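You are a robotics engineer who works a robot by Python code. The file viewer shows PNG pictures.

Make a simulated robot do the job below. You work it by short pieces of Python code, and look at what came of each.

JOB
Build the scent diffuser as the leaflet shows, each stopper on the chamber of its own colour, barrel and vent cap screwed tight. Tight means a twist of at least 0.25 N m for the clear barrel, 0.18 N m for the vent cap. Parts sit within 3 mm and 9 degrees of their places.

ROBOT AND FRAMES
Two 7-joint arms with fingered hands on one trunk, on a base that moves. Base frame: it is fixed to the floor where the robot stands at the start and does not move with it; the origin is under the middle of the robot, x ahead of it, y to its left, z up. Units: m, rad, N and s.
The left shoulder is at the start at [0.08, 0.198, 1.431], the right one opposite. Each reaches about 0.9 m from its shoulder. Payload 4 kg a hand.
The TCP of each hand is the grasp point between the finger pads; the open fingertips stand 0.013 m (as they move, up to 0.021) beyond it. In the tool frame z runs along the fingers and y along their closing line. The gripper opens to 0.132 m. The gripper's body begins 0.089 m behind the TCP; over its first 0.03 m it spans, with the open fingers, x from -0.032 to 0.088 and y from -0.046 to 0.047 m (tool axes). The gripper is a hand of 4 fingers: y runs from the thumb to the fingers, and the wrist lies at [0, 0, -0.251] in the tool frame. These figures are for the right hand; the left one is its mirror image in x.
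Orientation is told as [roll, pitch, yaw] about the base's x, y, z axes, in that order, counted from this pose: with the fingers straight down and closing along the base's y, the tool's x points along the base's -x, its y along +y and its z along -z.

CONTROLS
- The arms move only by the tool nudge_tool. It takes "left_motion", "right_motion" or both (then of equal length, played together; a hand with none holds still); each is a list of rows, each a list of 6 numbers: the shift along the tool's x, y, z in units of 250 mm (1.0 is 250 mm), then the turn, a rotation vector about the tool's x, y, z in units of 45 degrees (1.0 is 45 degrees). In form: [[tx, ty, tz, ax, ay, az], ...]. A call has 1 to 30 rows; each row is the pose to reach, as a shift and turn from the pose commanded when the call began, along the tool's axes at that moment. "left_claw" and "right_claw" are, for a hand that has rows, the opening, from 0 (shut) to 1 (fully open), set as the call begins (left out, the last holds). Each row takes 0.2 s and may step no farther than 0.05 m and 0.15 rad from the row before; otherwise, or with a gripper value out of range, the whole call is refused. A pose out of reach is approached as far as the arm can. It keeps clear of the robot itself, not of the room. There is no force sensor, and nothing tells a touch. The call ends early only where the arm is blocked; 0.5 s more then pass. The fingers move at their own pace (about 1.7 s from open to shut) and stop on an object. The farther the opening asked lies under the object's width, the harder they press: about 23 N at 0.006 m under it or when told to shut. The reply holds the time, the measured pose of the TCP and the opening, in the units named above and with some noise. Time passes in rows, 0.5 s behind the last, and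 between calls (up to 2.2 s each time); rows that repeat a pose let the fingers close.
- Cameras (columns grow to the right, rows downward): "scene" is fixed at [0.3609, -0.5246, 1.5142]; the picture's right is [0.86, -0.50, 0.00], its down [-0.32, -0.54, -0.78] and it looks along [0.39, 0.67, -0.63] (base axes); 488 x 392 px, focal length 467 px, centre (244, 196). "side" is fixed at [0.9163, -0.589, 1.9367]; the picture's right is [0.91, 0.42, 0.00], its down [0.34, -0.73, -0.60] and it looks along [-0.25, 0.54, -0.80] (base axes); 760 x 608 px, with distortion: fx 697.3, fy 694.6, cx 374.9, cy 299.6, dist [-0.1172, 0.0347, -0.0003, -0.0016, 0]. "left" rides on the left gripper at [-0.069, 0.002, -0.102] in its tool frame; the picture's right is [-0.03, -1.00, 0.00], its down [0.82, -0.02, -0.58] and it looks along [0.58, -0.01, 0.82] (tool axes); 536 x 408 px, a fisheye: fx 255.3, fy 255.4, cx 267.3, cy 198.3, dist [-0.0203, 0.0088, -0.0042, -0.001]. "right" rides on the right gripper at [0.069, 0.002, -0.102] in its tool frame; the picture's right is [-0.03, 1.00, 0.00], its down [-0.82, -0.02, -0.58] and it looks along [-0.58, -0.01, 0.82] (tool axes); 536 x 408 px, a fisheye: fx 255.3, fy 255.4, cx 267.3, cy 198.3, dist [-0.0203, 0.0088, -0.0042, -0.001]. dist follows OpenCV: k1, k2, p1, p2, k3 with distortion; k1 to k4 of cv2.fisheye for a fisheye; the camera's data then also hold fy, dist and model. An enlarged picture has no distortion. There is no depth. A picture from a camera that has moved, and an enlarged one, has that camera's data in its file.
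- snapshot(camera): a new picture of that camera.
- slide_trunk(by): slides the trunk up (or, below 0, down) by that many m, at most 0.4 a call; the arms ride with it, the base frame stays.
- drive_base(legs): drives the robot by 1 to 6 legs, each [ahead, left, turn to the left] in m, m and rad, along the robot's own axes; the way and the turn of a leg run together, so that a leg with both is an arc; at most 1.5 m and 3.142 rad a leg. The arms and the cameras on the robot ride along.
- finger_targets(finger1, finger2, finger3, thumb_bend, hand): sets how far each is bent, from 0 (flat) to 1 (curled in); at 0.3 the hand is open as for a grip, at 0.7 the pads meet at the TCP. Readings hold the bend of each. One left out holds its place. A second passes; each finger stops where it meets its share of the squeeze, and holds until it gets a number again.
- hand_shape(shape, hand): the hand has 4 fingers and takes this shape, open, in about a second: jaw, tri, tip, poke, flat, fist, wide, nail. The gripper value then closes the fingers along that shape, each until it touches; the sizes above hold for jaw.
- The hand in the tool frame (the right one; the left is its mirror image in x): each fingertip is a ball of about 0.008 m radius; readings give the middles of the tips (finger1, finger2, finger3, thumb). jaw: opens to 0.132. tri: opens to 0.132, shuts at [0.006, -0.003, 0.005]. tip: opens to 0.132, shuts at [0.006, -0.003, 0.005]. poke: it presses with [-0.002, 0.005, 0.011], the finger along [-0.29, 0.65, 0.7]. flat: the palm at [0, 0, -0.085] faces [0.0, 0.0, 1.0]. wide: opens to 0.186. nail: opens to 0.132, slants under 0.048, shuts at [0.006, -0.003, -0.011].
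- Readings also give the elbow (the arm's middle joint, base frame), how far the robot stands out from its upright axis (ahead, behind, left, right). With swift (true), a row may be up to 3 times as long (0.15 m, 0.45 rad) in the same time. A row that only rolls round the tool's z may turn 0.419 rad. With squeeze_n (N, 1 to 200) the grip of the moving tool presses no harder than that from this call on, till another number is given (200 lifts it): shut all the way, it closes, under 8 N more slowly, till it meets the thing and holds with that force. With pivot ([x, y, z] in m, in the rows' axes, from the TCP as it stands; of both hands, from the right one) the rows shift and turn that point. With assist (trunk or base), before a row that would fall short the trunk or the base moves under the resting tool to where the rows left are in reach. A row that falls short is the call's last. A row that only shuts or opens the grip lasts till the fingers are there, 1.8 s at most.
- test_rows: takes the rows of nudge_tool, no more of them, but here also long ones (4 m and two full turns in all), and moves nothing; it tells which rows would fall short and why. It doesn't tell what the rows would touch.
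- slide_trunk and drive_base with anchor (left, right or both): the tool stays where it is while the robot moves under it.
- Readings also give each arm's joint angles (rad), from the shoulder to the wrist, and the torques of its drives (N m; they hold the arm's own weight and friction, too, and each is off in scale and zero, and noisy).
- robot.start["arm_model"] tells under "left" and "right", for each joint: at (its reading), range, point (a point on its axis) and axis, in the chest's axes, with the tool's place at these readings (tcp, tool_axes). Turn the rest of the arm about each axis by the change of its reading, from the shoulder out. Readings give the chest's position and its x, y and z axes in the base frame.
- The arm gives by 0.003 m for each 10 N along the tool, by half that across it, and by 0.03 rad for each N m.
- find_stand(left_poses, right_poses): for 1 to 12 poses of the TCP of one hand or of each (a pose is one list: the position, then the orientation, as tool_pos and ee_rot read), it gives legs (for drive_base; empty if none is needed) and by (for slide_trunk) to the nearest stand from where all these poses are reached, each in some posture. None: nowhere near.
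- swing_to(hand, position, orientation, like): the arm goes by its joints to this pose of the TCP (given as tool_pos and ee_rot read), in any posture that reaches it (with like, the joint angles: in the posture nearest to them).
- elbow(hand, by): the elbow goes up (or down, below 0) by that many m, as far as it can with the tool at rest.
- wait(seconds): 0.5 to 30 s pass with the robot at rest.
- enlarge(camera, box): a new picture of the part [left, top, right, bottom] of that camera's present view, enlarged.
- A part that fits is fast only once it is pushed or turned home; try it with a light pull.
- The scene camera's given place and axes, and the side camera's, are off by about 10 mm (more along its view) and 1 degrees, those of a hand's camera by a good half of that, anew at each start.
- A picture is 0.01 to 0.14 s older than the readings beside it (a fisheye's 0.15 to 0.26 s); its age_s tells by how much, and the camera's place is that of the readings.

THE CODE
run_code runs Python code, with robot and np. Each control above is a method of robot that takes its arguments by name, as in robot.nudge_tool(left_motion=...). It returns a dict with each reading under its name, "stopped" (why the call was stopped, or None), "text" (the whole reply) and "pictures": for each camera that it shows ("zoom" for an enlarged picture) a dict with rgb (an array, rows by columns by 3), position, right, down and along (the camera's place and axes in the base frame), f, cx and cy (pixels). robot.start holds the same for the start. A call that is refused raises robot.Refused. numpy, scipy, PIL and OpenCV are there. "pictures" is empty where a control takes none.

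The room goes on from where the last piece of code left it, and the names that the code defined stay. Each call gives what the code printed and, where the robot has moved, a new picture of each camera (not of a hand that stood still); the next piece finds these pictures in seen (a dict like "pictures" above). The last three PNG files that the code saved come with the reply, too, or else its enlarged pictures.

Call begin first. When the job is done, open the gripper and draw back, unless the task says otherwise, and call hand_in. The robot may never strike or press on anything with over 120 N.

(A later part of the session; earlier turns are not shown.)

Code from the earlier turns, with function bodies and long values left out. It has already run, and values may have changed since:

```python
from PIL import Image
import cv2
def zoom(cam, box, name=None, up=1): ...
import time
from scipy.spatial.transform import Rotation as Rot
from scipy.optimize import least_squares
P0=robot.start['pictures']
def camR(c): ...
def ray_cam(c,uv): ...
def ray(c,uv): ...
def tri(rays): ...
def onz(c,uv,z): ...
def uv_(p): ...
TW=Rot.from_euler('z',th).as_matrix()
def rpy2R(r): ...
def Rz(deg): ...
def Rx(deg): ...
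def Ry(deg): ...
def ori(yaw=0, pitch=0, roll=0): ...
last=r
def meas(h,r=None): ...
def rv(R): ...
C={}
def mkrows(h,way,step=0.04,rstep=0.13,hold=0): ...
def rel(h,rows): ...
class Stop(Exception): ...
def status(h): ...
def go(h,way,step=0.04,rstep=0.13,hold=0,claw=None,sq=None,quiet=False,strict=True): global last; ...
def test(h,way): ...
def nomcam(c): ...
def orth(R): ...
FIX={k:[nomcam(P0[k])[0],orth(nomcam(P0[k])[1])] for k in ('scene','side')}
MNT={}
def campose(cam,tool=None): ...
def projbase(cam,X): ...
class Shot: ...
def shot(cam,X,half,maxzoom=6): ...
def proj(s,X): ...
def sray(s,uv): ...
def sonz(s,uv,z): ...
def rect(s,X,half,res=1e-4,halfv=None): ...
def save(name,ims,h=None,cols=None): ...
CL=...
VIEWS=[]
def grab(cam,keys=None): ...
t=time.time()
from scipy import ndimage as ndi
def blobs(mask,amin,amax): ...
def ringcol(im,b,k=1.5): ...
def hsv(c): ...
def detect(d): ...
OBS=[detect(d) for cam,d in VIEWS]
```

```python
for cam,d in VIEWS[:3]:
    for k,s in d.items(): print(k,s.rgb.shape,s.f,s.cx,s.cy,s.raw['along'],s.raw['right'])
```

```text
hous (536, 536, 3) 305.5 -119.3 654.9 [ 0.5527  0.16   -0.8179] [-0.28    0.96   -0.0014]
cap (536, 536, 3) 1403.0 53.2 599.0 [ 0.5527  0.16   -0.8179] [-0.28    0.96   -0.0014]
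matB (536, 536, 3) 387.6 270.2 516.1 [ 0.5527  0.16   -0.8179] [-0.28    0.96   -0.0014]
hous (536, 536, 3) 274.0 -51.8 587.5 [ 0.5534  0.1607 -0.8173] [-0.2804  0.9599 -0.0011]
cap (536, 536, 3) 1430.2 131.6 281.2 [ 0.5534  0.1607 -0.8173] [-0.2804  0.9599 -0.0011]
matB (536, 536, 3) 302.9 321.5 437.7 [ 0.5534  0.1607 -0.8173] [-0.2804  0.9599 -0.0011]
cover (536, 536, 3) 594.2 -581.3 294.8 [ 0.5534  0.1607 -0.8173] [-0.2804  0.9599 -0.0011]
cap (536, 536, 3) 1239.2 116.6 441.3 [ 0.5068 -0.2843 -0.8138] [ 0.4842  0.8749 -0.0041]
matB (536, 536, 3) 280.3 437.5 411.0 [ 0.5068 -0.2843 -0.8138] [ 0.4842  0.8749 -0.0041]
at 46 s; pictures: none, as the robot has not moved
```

```python
FIX0={k:[v[0].copy(),v[1].copy()] for k,v in FIX.items()}; MNT0={k:[v[0].copy(),v[1].copy()] for k,v in MNT.items()}
PT={}
def ex(w): return Rot.from_rotvec(w).as_matrix()
def BA(verbose=True):
    names=sorted({n for F in OBS for n in F if sum(n in G for G in OBS)>=2})
    for n in names:
        if n not in PT: PT[n]=tri([sray(*F[n]) for F in OBS if n in F])[0]
    hv=[i for i,(cam,d) in enumerate(VIEWS) if cam in MNT and d]
    cams=['scene','side','left','right']
    s0={i:next(iter(VIEWS[i][1].values())) for i in hv}
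    x0=np.r_[np.zeros(24),np.concatenate([PT[n] for n in names]),np.zeros(6*len(hv))]
    def unpack(x):
        for j,c in enumerate(cams):
            B0,B=(FIX0,FIX) if c in FIX else (MNT0,MNT)
            B[c]=[B0[c][0]+x[6*j:6*j+3],B0[c][1]@ex(x[6*j+3:6*j+6])]
        for j,n in enumerate(names): PT[n]=x[24+3*j:27+3*j].copy()
        o=24+3*len(names)
        for j,i in enumerate(hv):
            e=x[o+6*j:o+6*j+6]; t=[s0[i].meas[0]+e[:3],ex(e[3:])@s0[i].meas[1]]
            for s in VIEWS[i][1].values(): s.tool=t
        return o
    def res(x,rep=False):
        o=unpack(x); R=[]
        for i,F in enumerate(OBS):
            e=[]
            for n,(s,uv) in F.items():
                if n in names:
                    dist=np.linalg.norm(PT[n]-campose(s.cam,s.tool)[0]); mm=(proj(s,PT[n])[0]-uv)/s.f*dist*1000
                    R.append(mm/max(0.1,0.4*dist/s.f*1000)); e.append((np.linalg.norm(mm),n))
            if rep and e: print(i,VIEWS[i][0],len(e),'rms mm %.2f'%np.sqrt(np.mean([a*a for a,n in e])),'max %.2f %s'%max(e))
        R.append(x[:24]/np.r_[[0.015]*3,[0.02]*3,[0.015]*3,[0.02]*3,[0.007]*3,[0.012]*3,[0.007]*3,[0.012]*3])
        R.append(x[o:]/np.tile([0.001]*3+[0.0025]*3,len(hv)))
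        return np.concatenate(R)
    sol=least_squares(res,x0,loss='soft_l1',f_scale=2,x_scale=0.001,max_nfev=60)
    res(sol.x,verbose)
    for j,c in enumerate(cams): print(c,'mm',(sol.x[6*j:6*j+3]*1000).round(1),'deg',np.degrees(sol.x[6*j+3:6*j+6]).round(2))
    if verbose:
        for i in hv:
            s=s0[i]; print(i,s.cam,'true-meas',((s.tool[0]-s.meas[0])*1000).round(1),np.degrees(rv(s.tool[1]@s.meas[1].T)).round(2),'true-cmd',((s.tool[0]-s.cmd[0])*1000).round(1),np.degrees(rv(s.tool[1]@s.cmd[1].T)).round(2))
    print({n:(PT[n]*1000).round(1).tolist() for n in names})
BA()
```

```text
0 right 6 rms mm 0.03 max 0.06 cap0
1 right 9 rms mm 0.04 max 0.07 odot
2 right 6 rms mm 0.07 max 0.09 cap8
3 right 7 rms mm 0.03 max 0.05 cap2
4 right 9 rms mm 0.03 max 0.05 cap6
5 right 7 rms mm 0.05 max 0.07 cap10
6 right 8 rms mm 0.03 max 0.04 gdot
7 right 11 rms mm 0.07 max 0.17 m_far
8 right 4 rms mm 0.06 max 0.09 m_far
9 right 6 rms mm 0.04 max 0.05 m_far
10 right 13 rms mm 0.09 max 0.19 cap10
11 right 10 rms mm 0.03 max 0.04 cap8
12 side 15 rms mm 0.03 max 0.06 cap0
13 scene 9 rms mm 0.03 max 0.06 cap0
scene mm [-0.3  3.4 -9.8] deg [ 0.09 -0.7   0.  ]
side mm [ 3.2  2.2 -5.5] deg [-0.19  0.23  0.05]
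left mm [-0. -0.  0.] deg [ 0. -0. -0.]
right mm [ 4.1 -1.3 -1.9] deg [-0.66 -0.18  0.61]
0 right true-meas [ 0.3 -0.6  0.8] [-0.03 -0.04  0.01] true-cmd [-1.7  1.4  0.7] [0.03 0.07 0.22]
1 right true-meas [-0.1  0.3 -0.5] [-0.08  0.03  0.06] true-cmd [-0.4  1.7  3.6] [-0.02  0.15  0.27]
2 right true-meas [-1.2  0.5 -0.2] [-0.01  0.1   0.47] true-cmd [-3.1  0.8  0.7] [-0.22  0.06  0.3 ]
3 right true-meas [0.6 0.3 0.6] [ 0.02 -0.05 -0.09] true-cmd [-1.2 -0.3  1.1] [ 0.02  0.03 -0.08]
4 right true-meas [-0.1 -0.7 -0.9] [-0.01  0.03 -0.26] true-cmd [-1.5  0.9  2.7] [ 0.05  0.08 -0.21]
5 right true-meas [ 0.5 -0.  -0. ] [ 0.01 -0.01  0.29] true-cmd [-1.4  0.2  0.6] [-0.28  0.33 -0.03]
6 right true-meas [-0.2 -0.4 -0.2] [-0.03 -0.   -0.31] true-cmd [-1.5  0.4  1. ] [ 0.14  0.29 -0.26]
7 right true-meas [-0.1  0.1  0.4] [ 0.09 -0.01  0.09] true-cmd [-0.5 -0.4  2.5] [-0.36  0.21 -0.11]
8 right true-meas [ 0.4  0.1 -0.2] [-0.   -0.03 -0.01] true-cmd [-1.6  0.3  1.4] [-0.12  0.07 -0.18]
9 right true-meas [ 0.1 -0.6  0.4] [ 0.   -0.03 -0.06] true-cmd [-0.8  1.   3.2] [ 0.23  0.03 -0.03]
10 right true-meas [-0.6  0.7  0.4] [-0.02  0.   -0.02] true-cmd [-2.1  1.9  2.1] [ 0.14  0.17 -0.17]
11 right true-meas [ 0.1  0.4 -0.6] [ 0.06  0.01 -0.04] true-cmd [-0.8  1.7 -0.1] [-0.34  0.01 -0.01]
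{'cap0': [767.8, -317.3, 831.5], 'cap10': [783.8, -307.3, 831.5], 'cap2': [751.1, -308.5, 831.4], 'cap4': [750.4, -289.5, 831.4], 'cap6': [766.4, -279.5, 831.5], 'cap8': [783.1, -288.3, 831.5], 'gdot': [735.5, 184.5, 826.5], 'm_far': [666.4, -37.6, 815.9], 'm_near': [639.5, -37.2, 815.7], 'odot': [735.2, 158.5, 826.4], 'p_far': [666.8, -58.1, 815.7], 'p_near': [639.9, -57.7, 815.7], 'redsq': [735.4, 91.8, 826.3], 'st_green': [632.6, -430.4, 833.6], 'st_purple': [714.6, -278.6, 833.1]}
at 46 s; pictures: none, as the robot has not moved
```

```python
CL={'hous':([0.653,-0.048,0.816],0.05),'cover':([0.745,0.138,0.8264],0.06),'cap':([0.767,-0.298,0.8315],0.035),'matB':([0.68,-0.33,0.833],0.11),'pcb':([0.76,0.26,0.826],0.04)}
go('right',[([0.64,-0.25,1.06],ori(0)),([0.70,-0.40,1.04],ori(0))],quiet=True)
for p,o in [([0.66,0.12,0.98],ori(180)),([0.70,0.10,0.95],ori(180)),([0.68,0.05,0.96],ori(135)),([0.70,0.04,0.97],ori(90)),([0.68,0.04,0.96],ori(225)),([0.70,0.04,0.98],ori(270)),([0.64,0.02,0.96],ori(180,15)),([0.68,0.02,0.96],ori(180,-15)),([0.66,0.02,0.97],ori(190,0,15)),([0.64,-0.06,0.95],ori(180)),([0.66,-0.10,1.0],ori(160)),([0.62,0.12,1.02],ori(180))]:
    go('left',[(p,o)],hold=2); d=grab('left',['hous','cap','cover'])
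OBS=[detect(d) for cam,d in VIEWS]
BA()
```

```text
left pos [659.1 120.4 980.4] dpos [-0.9  0.4  0.4] drot(deg) [-0.11  0.29  0.12] w 131.3
left pos [699.  100.8 951.2] dpos [-1.   0.8  1.2] drot(deg) [-0.11  0.29  0.12] w 131.3
left pos [677.5  51.8 961.2] dpos [-2.5  1.8  1.2] drot(deg) [0.08 0.   0.08] w 131.3
left pos [698.8  40.4 971.7] dpos [-1.2  0.4  1.7] drot(deg) [-0.29  0.23 -0.07] w 131.3
left pos [677.6  39.1 962.5] dpos [-2.4 -0.9  2.5] drot(deg) [0.04 0.28 0.04] w 131.3
left pos [698.8  39.6 981.5] dpos [-1.2 -0.4  1.5] drot(deg) [0.34 0.29 0.02] w 131.3
left pos [636.7  23.  962. ] dpos [-3.3  3.   2. ] drot(deg) [-0.11  0.1  -0.08] w 131.3
left pos [676.5  21.2 961.4] dpos [-3.5  1.2  1.4] drot(deg) [-0.06  0.01 -0.09] w 131.3
left pos [658.2  21.8 970.7] dpos [-1.8  1.8  0.7] drot(deg) [-0.1   0.16  0.04] w 131.3
left pos [638.9 -56.8 950.2] dpos [-1.1  3.2  0.2] drot(deg) [-0.    0.    0.12] w 131.3
left pos [ 658.4  -95.3 1000.1] dpos [-1.6  4.7  0.1] drot(deg) [0.24 0.16 0.17] w 131.3
left pos [ 618.3  121.3 1019.4] dpos [-1.7  1.3 -0.6] drot(deg) [0.11 0.   0.12] w 131.3
0 right 7 rms mm 0.07 max 0.18 st_green
1 right 9 rms mm 0.06 max 0.15 redsq
2 right 6 rms mm 0.07 max 0.09 cap4
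3 right 7 rms mm 0.07 max 0.18 st_green
4 right 9 rms mm 0.03 max 0.05 cap8
5 right 7 rms mm 0.05 max 0.07 cap10
6 right 8 rms mm 0.03 max 0.05 gdot
7 right 11 rms mm 0.13 max 0.32 m_far
8 right 4 rms mm 0.04 max 0.07 p_near
9 right 6 rms mm 0.04 max 0.05 m_far
10 right 13 rms mm 0.06 max 0.10 cap8
11 right 10 rms mm 0.03 max 0.05 m_far
12 side 15 rms mm 0.03 max 0.05 m_far
13 scene 9 rms mm 0.02 max 0.03 cap8
14 left 13 rms mm 0.07 max 0.16 cap10
15 left 13 rms mm 0.08 max 0.15 cap10
16 left 7 rms mm 0.03 max 0.05 redsq
17 left 12 rms mm 0.04 max 0.10 odot
18 left 7 rms mm 0.03 max 0.04 m_near
19 left 7 rms mm 0.04 max 0.08 m_far
20 left 12 rms mm 0.06 max 0.11 cap8
21 left 11 rms mm 0.07 max 0.13 cap10
22 left 11 rms mm 0.04 max 0.06 redsq
23 left 4 rms mm 0.03 max 0.04 p_near
24 left 7 rms mm 0.05 max 0.07 redsq
25 left 13 rms mm 0.08 max 0.15 cap4
scene mm [ 2.6  5.  -7.9] deg [-0.15 -0.73  0.11]
side mm [ 3.6  4.7 -3.8] deg [-0.32  0.21  0.19]
left mm [1.1 1.2 0.7] deg [-0.05  0.24  0.51]
right mm [ 3.4 -0.7 -1.6] deg [-0.55 -0.3   0.61]
0 right true-meas [ 0.2 -0.6  1.1] [-0.03 -0.02  0.04] true-cmd [-1.8  1.5  1. ] [0.02 0.09 0.24]
1 right true-meas [-0.3  0.5 -0.4] [-0.11  0.03  0.05] true-cmd [-0.6  1.9  3.7] [-0.05  0.14  0.26]
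2 right true-meas [-1.4  0.5 -0.1] [-0.01  0.1   0.55] true-cmd [-3.4  0.8  0.8] [-0.21  0.06  0.38]
3 right true-meas [0.5 0.3 0.5] [ 0.04 -0.07 -0.15] true-cmd [-1.3 -0.3  1. ] [ 0.04  0.02 -0.14]
4 right true-meas [ 0.  -0.7 -1. ] [-0.01  0.02 -0.28] true-cmd [-1.4  0.9  2.6] [ 0.05  0.08 -0.24]
5 right true-meas [0.5 0.2 0.2] [-0.02 -0.    0.34] true-cmd [-1.5  0.5  0.8] [-0.31  0.34  0.01]
6 right true-meas [-0.1 -0.3 -0.1] [-0.02 -0.01 -0.33] true-cmd [-1.4  0.5  1.1] [ 0.14  0.29 -0.28]
7 right true-meas [-0.1  0.2  0.3] [0.04 0.03 0.11] true-cmd [-0.5 -0.2  2.4] [-0.4   0.25 -0.09]
8 right true-meas [ 0.5 -0.  -0. ] [-0.   -0.03 -0.02] true-cmd [-1.5  0.2  1.6] [-0.13  0.06 -0.19]
9 right true-meas [ 0.3 -0.4  0.3] [-0.03 -0.02 -0.03] true-cmd [-0.7  1.1  3.1] [0.2  0.03 0.  ]
10 right true-meas [-0.3  0.7 -0. ] [ 0.    0.05 -0.04] true-cmd [-1.7  1.9  1.7] [ 0.16  0.22 -0.19]
11 right true-meas [ 0.3  0.4 -0.6] [ 0.1   0.   -0.04] true-cmd [-0.5  1.7 -0.1] [-0.3   0.   -0.01]
14 left true-meas [0.5 0.7 0.2] [0.01 0.04 0.03] true-cmd [-0.4  1.1  0.6] [-0.11  0.33  0.16]
15 left true-meas [-1.1  0.4  0.7] [-0.   -0.06 -0.02] true-cmd [-2.2  1.2  1.9] [-0.12  0.23  0.11]
16 left true-meas [ 0.5  0.3 -0.8] [-0.01 -0.    0.09] true-cmd [-2.   2.1  0.4] [ 0.07 -0.    0.17]
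17 left true-meas [-0.5 -0.8 -1.3] [0.15 0.07 0.34] true-cmd [-1.7 -0.3  0.4] [-0.14  0.3   0.27]
18 left true-meas [-0.2  0.5 -0.7] [ 0.    0.02 -0.22] true-cmd [-2.5 -0.4  1.8] [ 0.05  0.3  -0.18]
19 left true-meas [ 0.3 -0.3 -0.6] [-0.07  0.   -0.07] true-cmd [-1.  -0.7  0.9] [ 0.27  0.29 -0.05]
20 left true-meas [ 1.4 -1.3 -0.9] [ 0.03 -0.05 -0.15] true-cmd [-1.9  1.7  1.1] [-0.08  0.05 -0.23]
21 left true-meas [0.4 0.  0.7] [0.06 0.   0.01] true-cmd [-3.1  1.2  2.1] [ 0.    0.01 -0.08]
22 left true-meas [-0.9  0.4  0.2] [0.08 0.02 0.14] true-cmd [-2.7  2.2  0.9] [-0.01  0.18  0.18]
23 left true-meas [-0.4 -0.4  0.6] [-0.01 -0.    0.01] true-cmd [-1.5  2.8  0.8] [-0.01 -0.    0.13]
24 left true-meas [ 0.4 -0.5  1.4] [ 0.15 -0.08 -0.09] true-cmd [-1.1  4.2  1.5] [0.39 0.08 0.09]
25 left true-meas [-0.8 -0.   0.4] [-0.27 -0.08 -0.03] true-cmd [-2.5  1.3 -0.2] [-0.15 -0.08  0.1 ]
{'cap0': [767.7, -317.3, 830.9], 'cap10': [783.8, -307.3, 830.9], 'cap2': [751.0, -308.4, 830.9], 'cap4': [750.3, -289.5, 830.9], 'cap6': [766.3, -279.4, 830.9], 'cap8': [783.1, -288.3, 830.9], 'gdot': [736.2, 184.9, 824.7], 'm_far': [666.8, -37.5, 815.1], 'm_near': [639.8, -37.1, 815.1], 'odot': [735.9, 159.0, 824.7], 'p_far': [667.1, -58.0, 815.1], 'p_near': [640.1, -57.6, 815.1], 'redsq': [736.0, 92.2, 824.7], 'st_green': [632.2, -430.0, 833.0], 'st_purple': [714.5, -278.5, 832.6]}
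at 72 s; pictures: scene, right, left, side, 154_zoom.png, 155_zoom.png, 156_zoom.png
```

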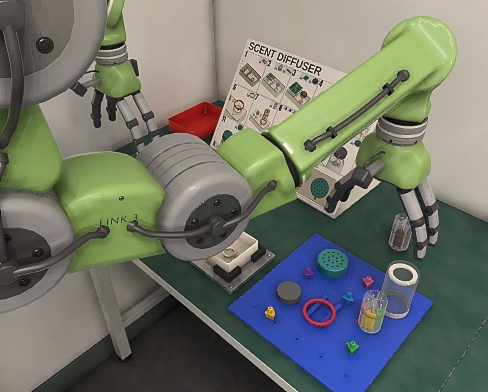

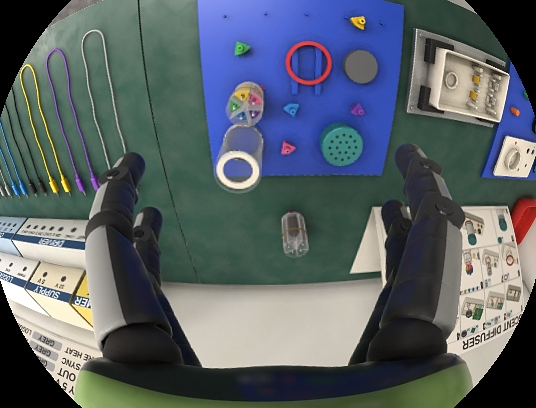

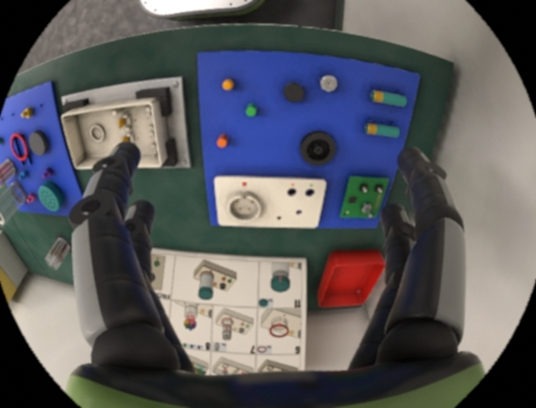

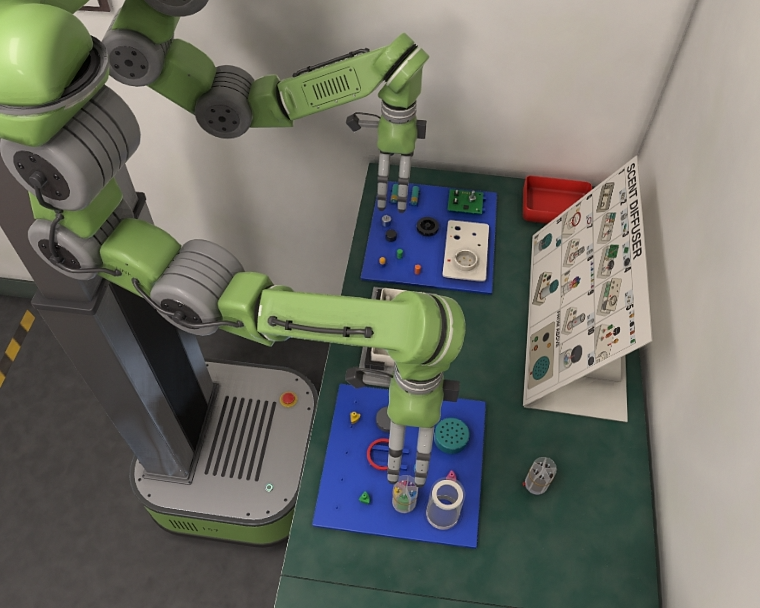

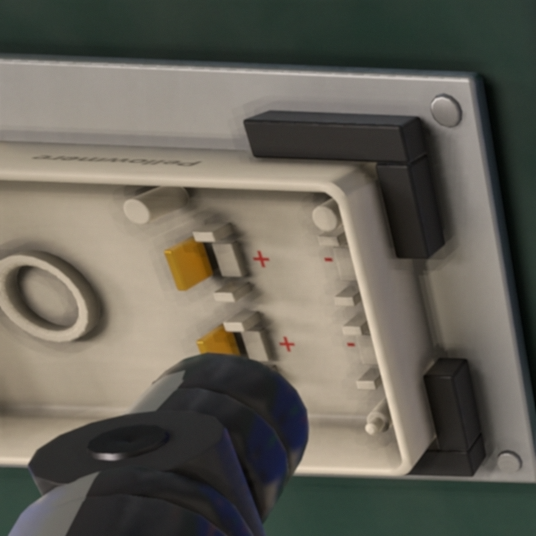

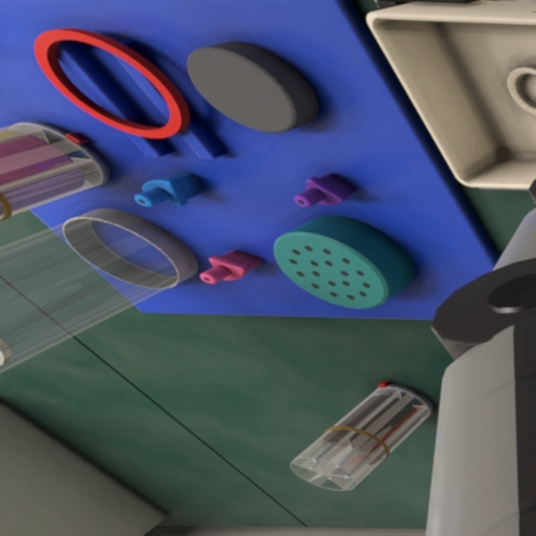

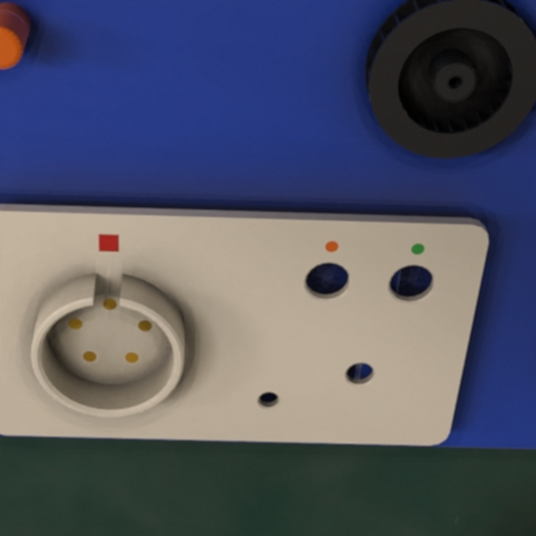

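```python
def shape(h,s):
    global last
    last=robot.hand_shape(shape=s,hand=h); return last
def claw(h,c,sq=None,n=1):
    global last
    kw={h+'_motion':[[0]*6]*n,h+'_claw':float(c)}
    if sq is not None: kw['squeeze_n']=sq
    last=robot.nudge_tool(**kw); return last
def tips(h): return (np.array(last[h+'_fingertips'])*1000).round(1).tolist()
go('right',[([0.64,-0.22,1.0],ori(0))],quiet=True)
ims=[];ims2=[]
for sh in ['tip','nail','tri','jaw']:
    shape('right',sh)
    for c in [1,0.3,0.15,0]:
        claw('right',c); print(sh,c,last['right_grip_width'],last['right_bend'],tips('right'))
        if c==0.15:
            ims.append(shot('side',C['right'][0]+[0,0,0.04],0.085).rgb); ims2.append(shot('scene',C['right'][0]+[0,0,0.04],0.085).rgb)
            ims2.append(robot.snapshot(camera='right')['pictures']['right']['rgb'])
save('a.png',ims,h=380,cols=2); save('b.png',ims2,h=300,cols=4)
```

```text
tip 1 0.1319 [0.3, 0.3, 0.3, 0.3] [[18.2, 74.7, 5.2], [-18.1, 74.1, 5.5], [-17.5, -74.2, 4.5], [18.0, -73.7, 5.1]]
tip 0.3 0.0349 [0.63, 0.63, 0.63, 0.59] [[17.8, 20.1, 4.1], [-18.3, 20.3, 4.1], [-18.1, -19.8, 4.5], [18.3, -24.2, 4.9]]
tip 0.15 0.0171 [0.67, 0.67, 0.67, 0.65] [[18.4, 12.2, 4.0], [-18.2, 13.4, 4.0], [-18.1, -14.9, 4.2], [18.4, -15.2, 4.9]]
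tip 0 0.0 [0.71, 0.72, 0.72, 0.7] [[17.9, 5.3, 4.9], [-18.4, 5.3, 4.5], [-18.1, -4.9, 4.5], [18.5, -4.1, 5.3]]
nail 1 0.1315 [0.3, 0.3, 0.3, 0.3] [[18.2, 72.9, 4.4], [-18.9, 73.3, 6.3], [-17.9, -72.9, 6.2], [17.3, -73.5, 5.0]]
nail 0.3 0.0379 [0.63, 0.63, 0.63, 0.47] [[18.5, 27.3, -11.2], [-18.2, 26.6, -10.7], [-18.2, -27.3, -10.9], [18.2, -27.2, -11.3]]
nail 0.15 0.0186 [0.71, 0.71, 0.71, 0.54] [[17.3, 15.9, -11.2], [-18.7, 17.3, -11.2], [-17.8, -17.2, -10.7], [18.3, -17.7, -11.1]]
nail 0 0.0001 [0.76, 0.75, 0.75, 0.86] [[18.1, 5.2, -11.4], [-17.6, 5.7, -11.0], [-18.1, -6.6, -10.4], [17.3, -6.9, -10.3]]
tri 1 0.1315 [0.3, 0.3, 0.3, 0.3] [[18.1, 74.0, 4.3], [-17.7, 73.8, 4.7], [-17.3, -73.8, 4.8], [18.0, -74.7, 4.9]]
tri 0.3 0.0404 [0.59, 0.59, 0.58, 0.57] [[18.6, 27.2, 4.6], [-18.2, 27.1, 5.5], [-18.1, -26.8, 4.8], [17.1, -28.2, 4.9]]
tri 0.15 0.018 [0.65, 0.65, 0.65, 0.64] [[17.5, 16.1, 5.9], [-18.5, 16.8, 4.4], [-18.1, -16.5, 4.9], [18.1, -17.5, 5.2]]
tri 0 0.0 [0.71, 0.71, 0.71, 0.71] [[17.9, 5.1, 3.6], [-17.7, 5.4, 3.9], [-18.0, -4.7, 3.5], [18.0, -5.2, 4.2]]
jaw 1 0.1301 [0.3, 0.3, 0.3, 0.31] [[18.7, 74.0, 5.8], [-18.6, 74.3, 5.5], [-17.5, -73.8, 5.1], [17.3, -74.7, 4.8]]
jaw 0.3 0.0386 [0.58, 0.58, 0.59, 0.58] [[17.9, 29.0, 5.3], [-18.0, 27.1, 5.5], [-18.4, -26.8, 4.9], [17.8, -28.0, 4.9]]
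jaw 0.15 0.0196 [0.64, 0.65, 0.64, 0.64] [[17.8, 17.9, 4.6], [-18.1, 16.4, 5.0], [-18.1, -17.2, 5.9], [18.2, -17.9, 5.1]]
jaw 0 0.0001 [0.71, 0.71, 0.71, 0.7] [[18.5, 5.8, 4.1], [-18.2, 6.4, 4.4], [-17.5, -3.5, 4.7], [18.3, -4.3, 3.6]]
at 99 s; pictures: scene, right, side, a.png, b.png
```

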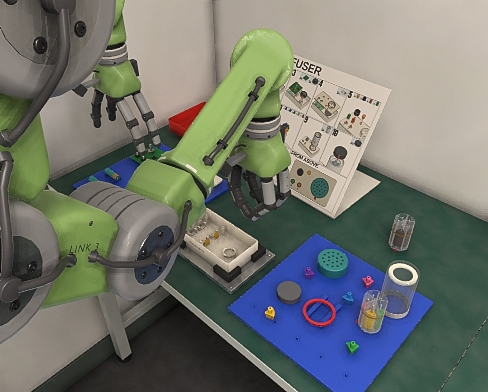

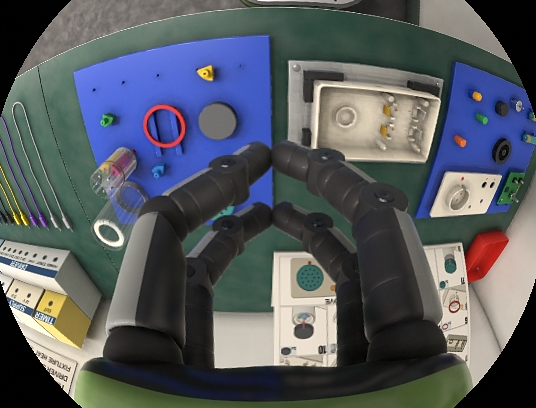

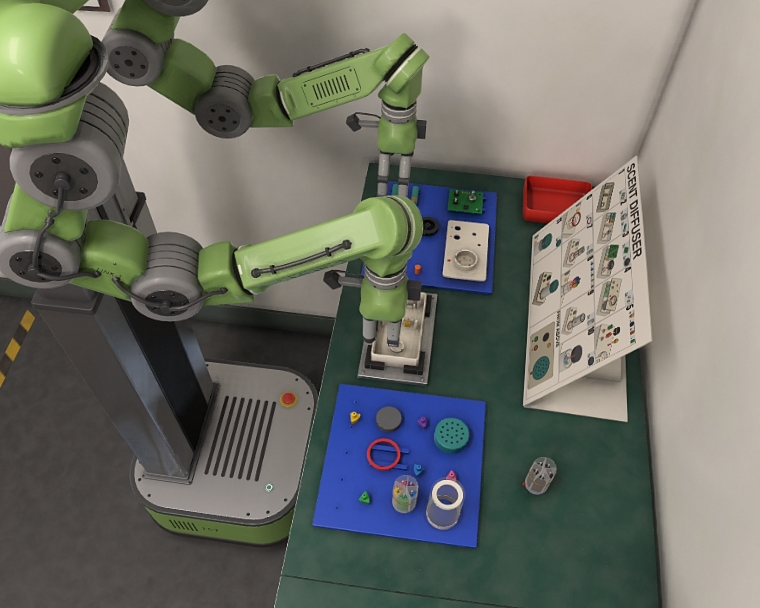

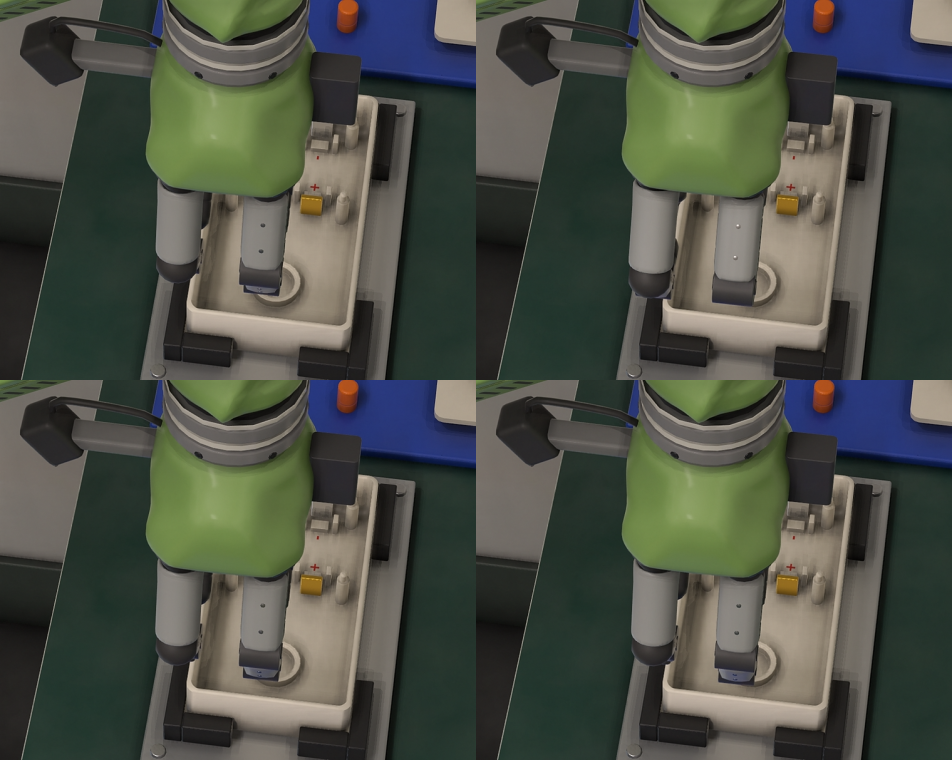

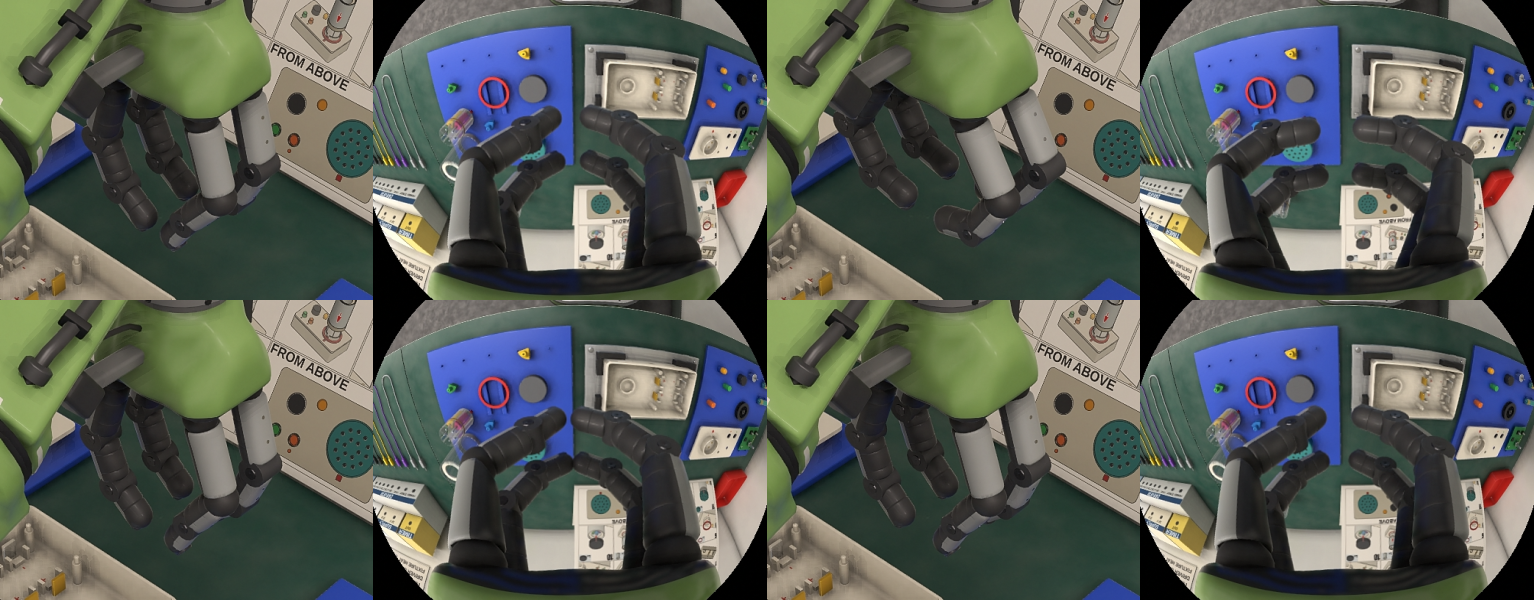

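```python
def fing(h,f1=None,f2=None,f3=None,tb=None):
    global last
    kw={k:float(v) for k,v in dict(finger1=f1,finger2=f2,finger3=f3,thumb_bend=tb).items() if v is not None}
    last=robot.finger_targets(hand=h,**kw); return last
def rectp(s,O,ax,ay,hx,hy,res=2.5e-4):
    a,b=np.meshgrid(np.arange(-hx,hx,res),np.arange(-hy,hy,res))
    uv=proj(s,O+a.reshape(-1,1)*ax+b.reshape(-1,1)*ay).astype(np.float32)
    return cv2.remap(s.rgb,uv[:,0].reshape(a.shape),uv[:,1].reshape(a.shape),cv2.INTER_CUBIC)
def grid(im,res,step=0.01,col=(255,255,0)):
    im=im.copy(); h,w=im.shape[:2]; n=step/res
    for x in np.arange(w/2%n,w,n):
        for y in np.arange(h/2%n,h,n): cv2.circle(im,(int(round(x)),int(round(y))),1,col,-1)
    cv2.drawMarker(im,(w//2,h//2),(255,0,0),cv2.MARKER_CROSS,9,1)
    return im
go('right',[([0.66,-0.14,0.96],ori(-90))],claw=0.15,quiet=True)
go('left',[([0.66,0.10,0.95],ori(90,25))],quiet=True)
ims=[]
def prof():
    p,R=meas('right'); O=p+R@[0.018,0,-0.04]
    s=shot('left',O,0.085); s.tool=list(meas('left'))
    im=rectp(s,O,R[:,1],R[:,2],0.08,0.06,3.2e-4); im=np.clip(255*(im/255.)**0.6,0,255).astype(np.uint8)
    ims.append(grid(im,3.2e-4)); print(last['right_shape'],last['right_grip_width'],last['right_bend'],tips('right'))
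prof()
claw('right',0.45); prof()
shape('right','tip'); claw('right',0.15); prof()
shape('right','nail'); claw('right',0.15); prof()
shape('right','jaw'); fing('right',0.65,0.2,0.2,0.65); prof()
fing('right',0.5,0.9,0.9,0.8); prof()
save('a.png',ims,cols=3)
```

```text
jaw 0.0197 [0.64, 0.64, 0.64, 0.64] [[18.6, 17.7, 5.3], [-17.8, 18.8, 5.0], [-18.0, -18.5, 5.0], [18.5, -17.5, 5.5]]
jaw 0.0585 [0.52, 0.52, 0.52, 0.52] [[18.1, 37.0, 5.3], [-18.4, 37.7, 4.6], [-19.2, -37.1, 5.2], [17.9, -37.7, 4.2]]
tip 0.0197 [0.64, 0.64, 0.64, 0.64] [[18.1, 16.6, 5.1], [-18.2, 16.3, 5.4], [-17.8, -17.8, 4.7], [18.0, -17.8, 4.1]]
nail 0.0194 [0.71, 0.71, 0.71, 0.54] [[18.3, 16.3, -11.5], [-18.3, 15.9, -12.2], [-17.7, -16.8, -11.8], [18.0, -18.6, -11.3]]
fingers 0.0398 [0.56, 0.2, 0.2, 0.38] [[17.6, 28.3, 10.7], [-18.2, 84.2, -0.3], [-18.0, -83.7, -0.3], [16.7, -25.7, 10.0]]
fingers 0.0183 [0.5, 0.52, 0.52, 0.8] [[18.0, 40.9, 4.5], [-18.1, 36.6, 11.4], [-18.0, -36.3, 11.2], [18.0, 8.6, -5.1]]
at 117 s; pictures: scene, right, left, side, a.png
```

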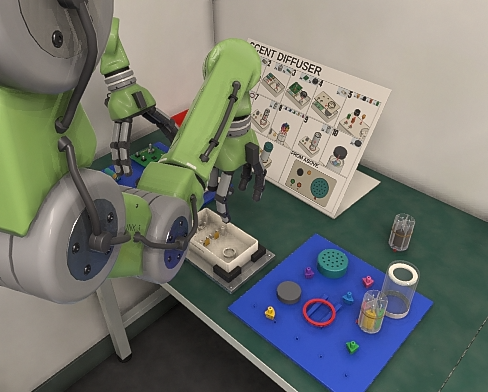

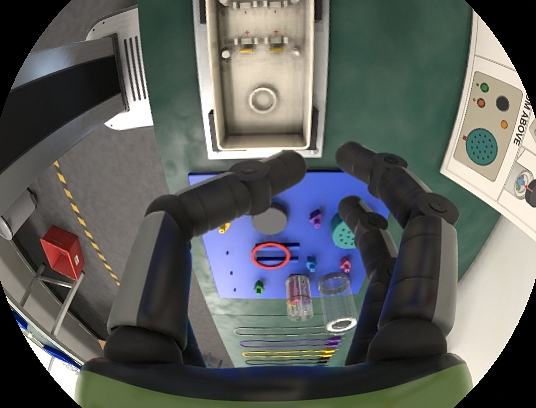

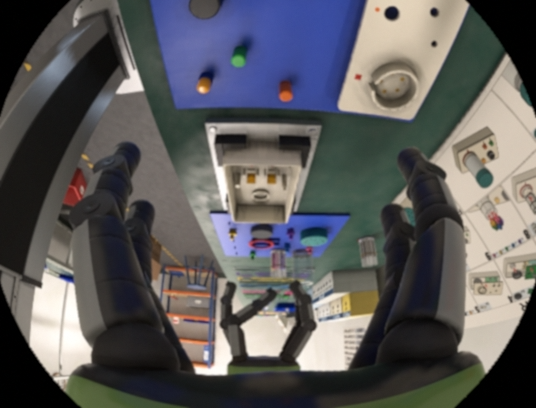

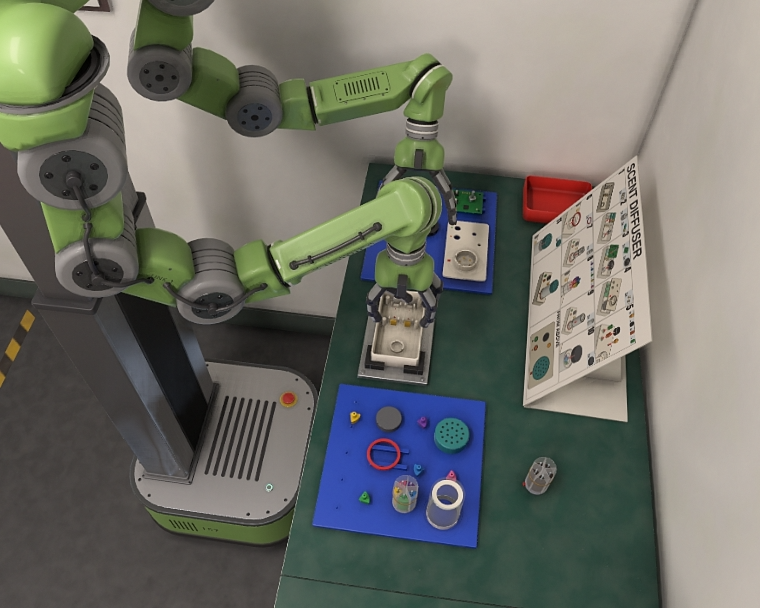

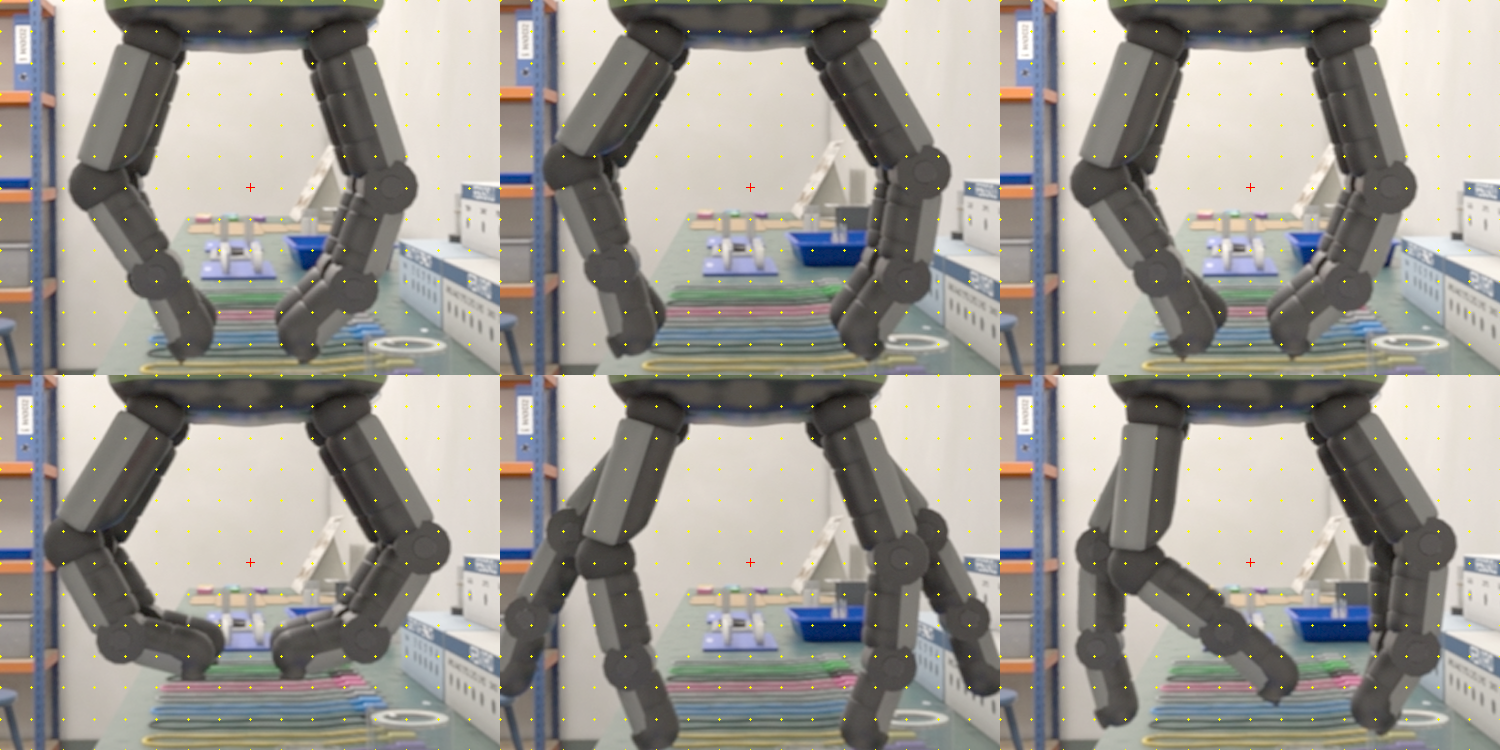

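```python
go('left',[([0.62,0.16,1.0],ori(180))],quiet=True)
shape('right','jaw'); claw('right',1)
CL.update({'seat':([0.653,-0.12,0.825],0.05),'jig':([0.653,-0.085,0.825],0.11),'matA':([0.66,0.17,0.82],0.13),'batt':([0.61,0.255,0.82],0.05),'small':([0.61,0.12,0.82],0.07),'imp':([0.69,0.19,0.82],0.035)})
n0=len(VIEWS)
for p,o in [([0.655,-0.13,0.95],ori(-90)),([0.71,-0.085,0.94],ori(0)),([0.655,-0.04,0.95],ori(90)),([0.66,-0.085,0.96],ori(0,15))]:
    go('right',[(p,o)],hold=2,quiet=True); grab('right',['hous','cap','cover','seat','jig'])
go('right',[([0.60,-0.14,1.08],ori(0))],quiet=True)
for p,o in [([0.66,0.20,0.95],ori(180)),([0.76,0.20,0.95],ori(180)),([0.66,0.20,0.96],ori(240)),([0.66,0.14,0.96],ori(120))]:
    go('left',[(p,o)],hold=2,quiet=True); grab('left',['hous','cover','pcb','matA','batt','small','imp'])
go('left',[([0.60,0.12,1.10],ori(180))],quiet=True)
grab('side'); grab('scene')
OBS+=[detect({k:s for k,s in d.items() if k in('hous','cap','cover')}) for cam,d in VIEWS[n0:]]
print([(i,len(OBS[i])) for i in range(n0,len(VIEWS))])
BA(False)
save('a.png',[grid(rect(VIEWS[n0+1][1]['jig'],[0.65,-0.08,0.815],0.07,1.6e-4,0.11)[0],1.6e-4)])
save('b.png',[VIEWS[n0][1]['hous'],VIEWS[n0+2][1]['seat']])
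```

```text
[(26, 10), (27, 7), (28, 7), (29, 5), (30, 3), (31, 3), (32, 3), (33, 3), (34, 13), (35, 10)]
scene mm [ 2.7  4.3 -7.5] deg [-0.12 -0.75  0.11]
side mm [ 2.5  4.  -3.3] deg [-0.31  0.26  0.15]
left mm [ 1.2  1.3 -0.1] deg [-0.05  0.26  0.51]
right mm [ 3.3 -0.9 -2.1] deg [-0.54 -0.29  0.59]
{'cap0': [767.9, -317.4, 831.4], 'cap10': [784.0, -307.4, 831.4], 'cap2': [751.1, -308.6, 831.4], 'cap4': [750.4, -289.6, 831.4], 'cap6': [766.5, -279.6, 831.4], 'cap8': [783.3, -288.4, 831.4], 'gdot': [736.3, 184.9, 825.5], 'm_far': [666.9, -37.5, 815.6], 'm_near': [640.0, -37.2, 815.6], 'odot': [736.0, 159.0, 825.5], 'p_far': [667.2, -58.0, 815.6], 'p_near': [640.3, -57.7, 815.7], 'redsq': [736.1, 92.2, 825.4], 'st_green': [632.3, -430.2, 833.5], 'st_purple': [714.7, -278.7, 833.1]}
at 146 s; pictures: scene, right, left, side, a.png, b.png
```

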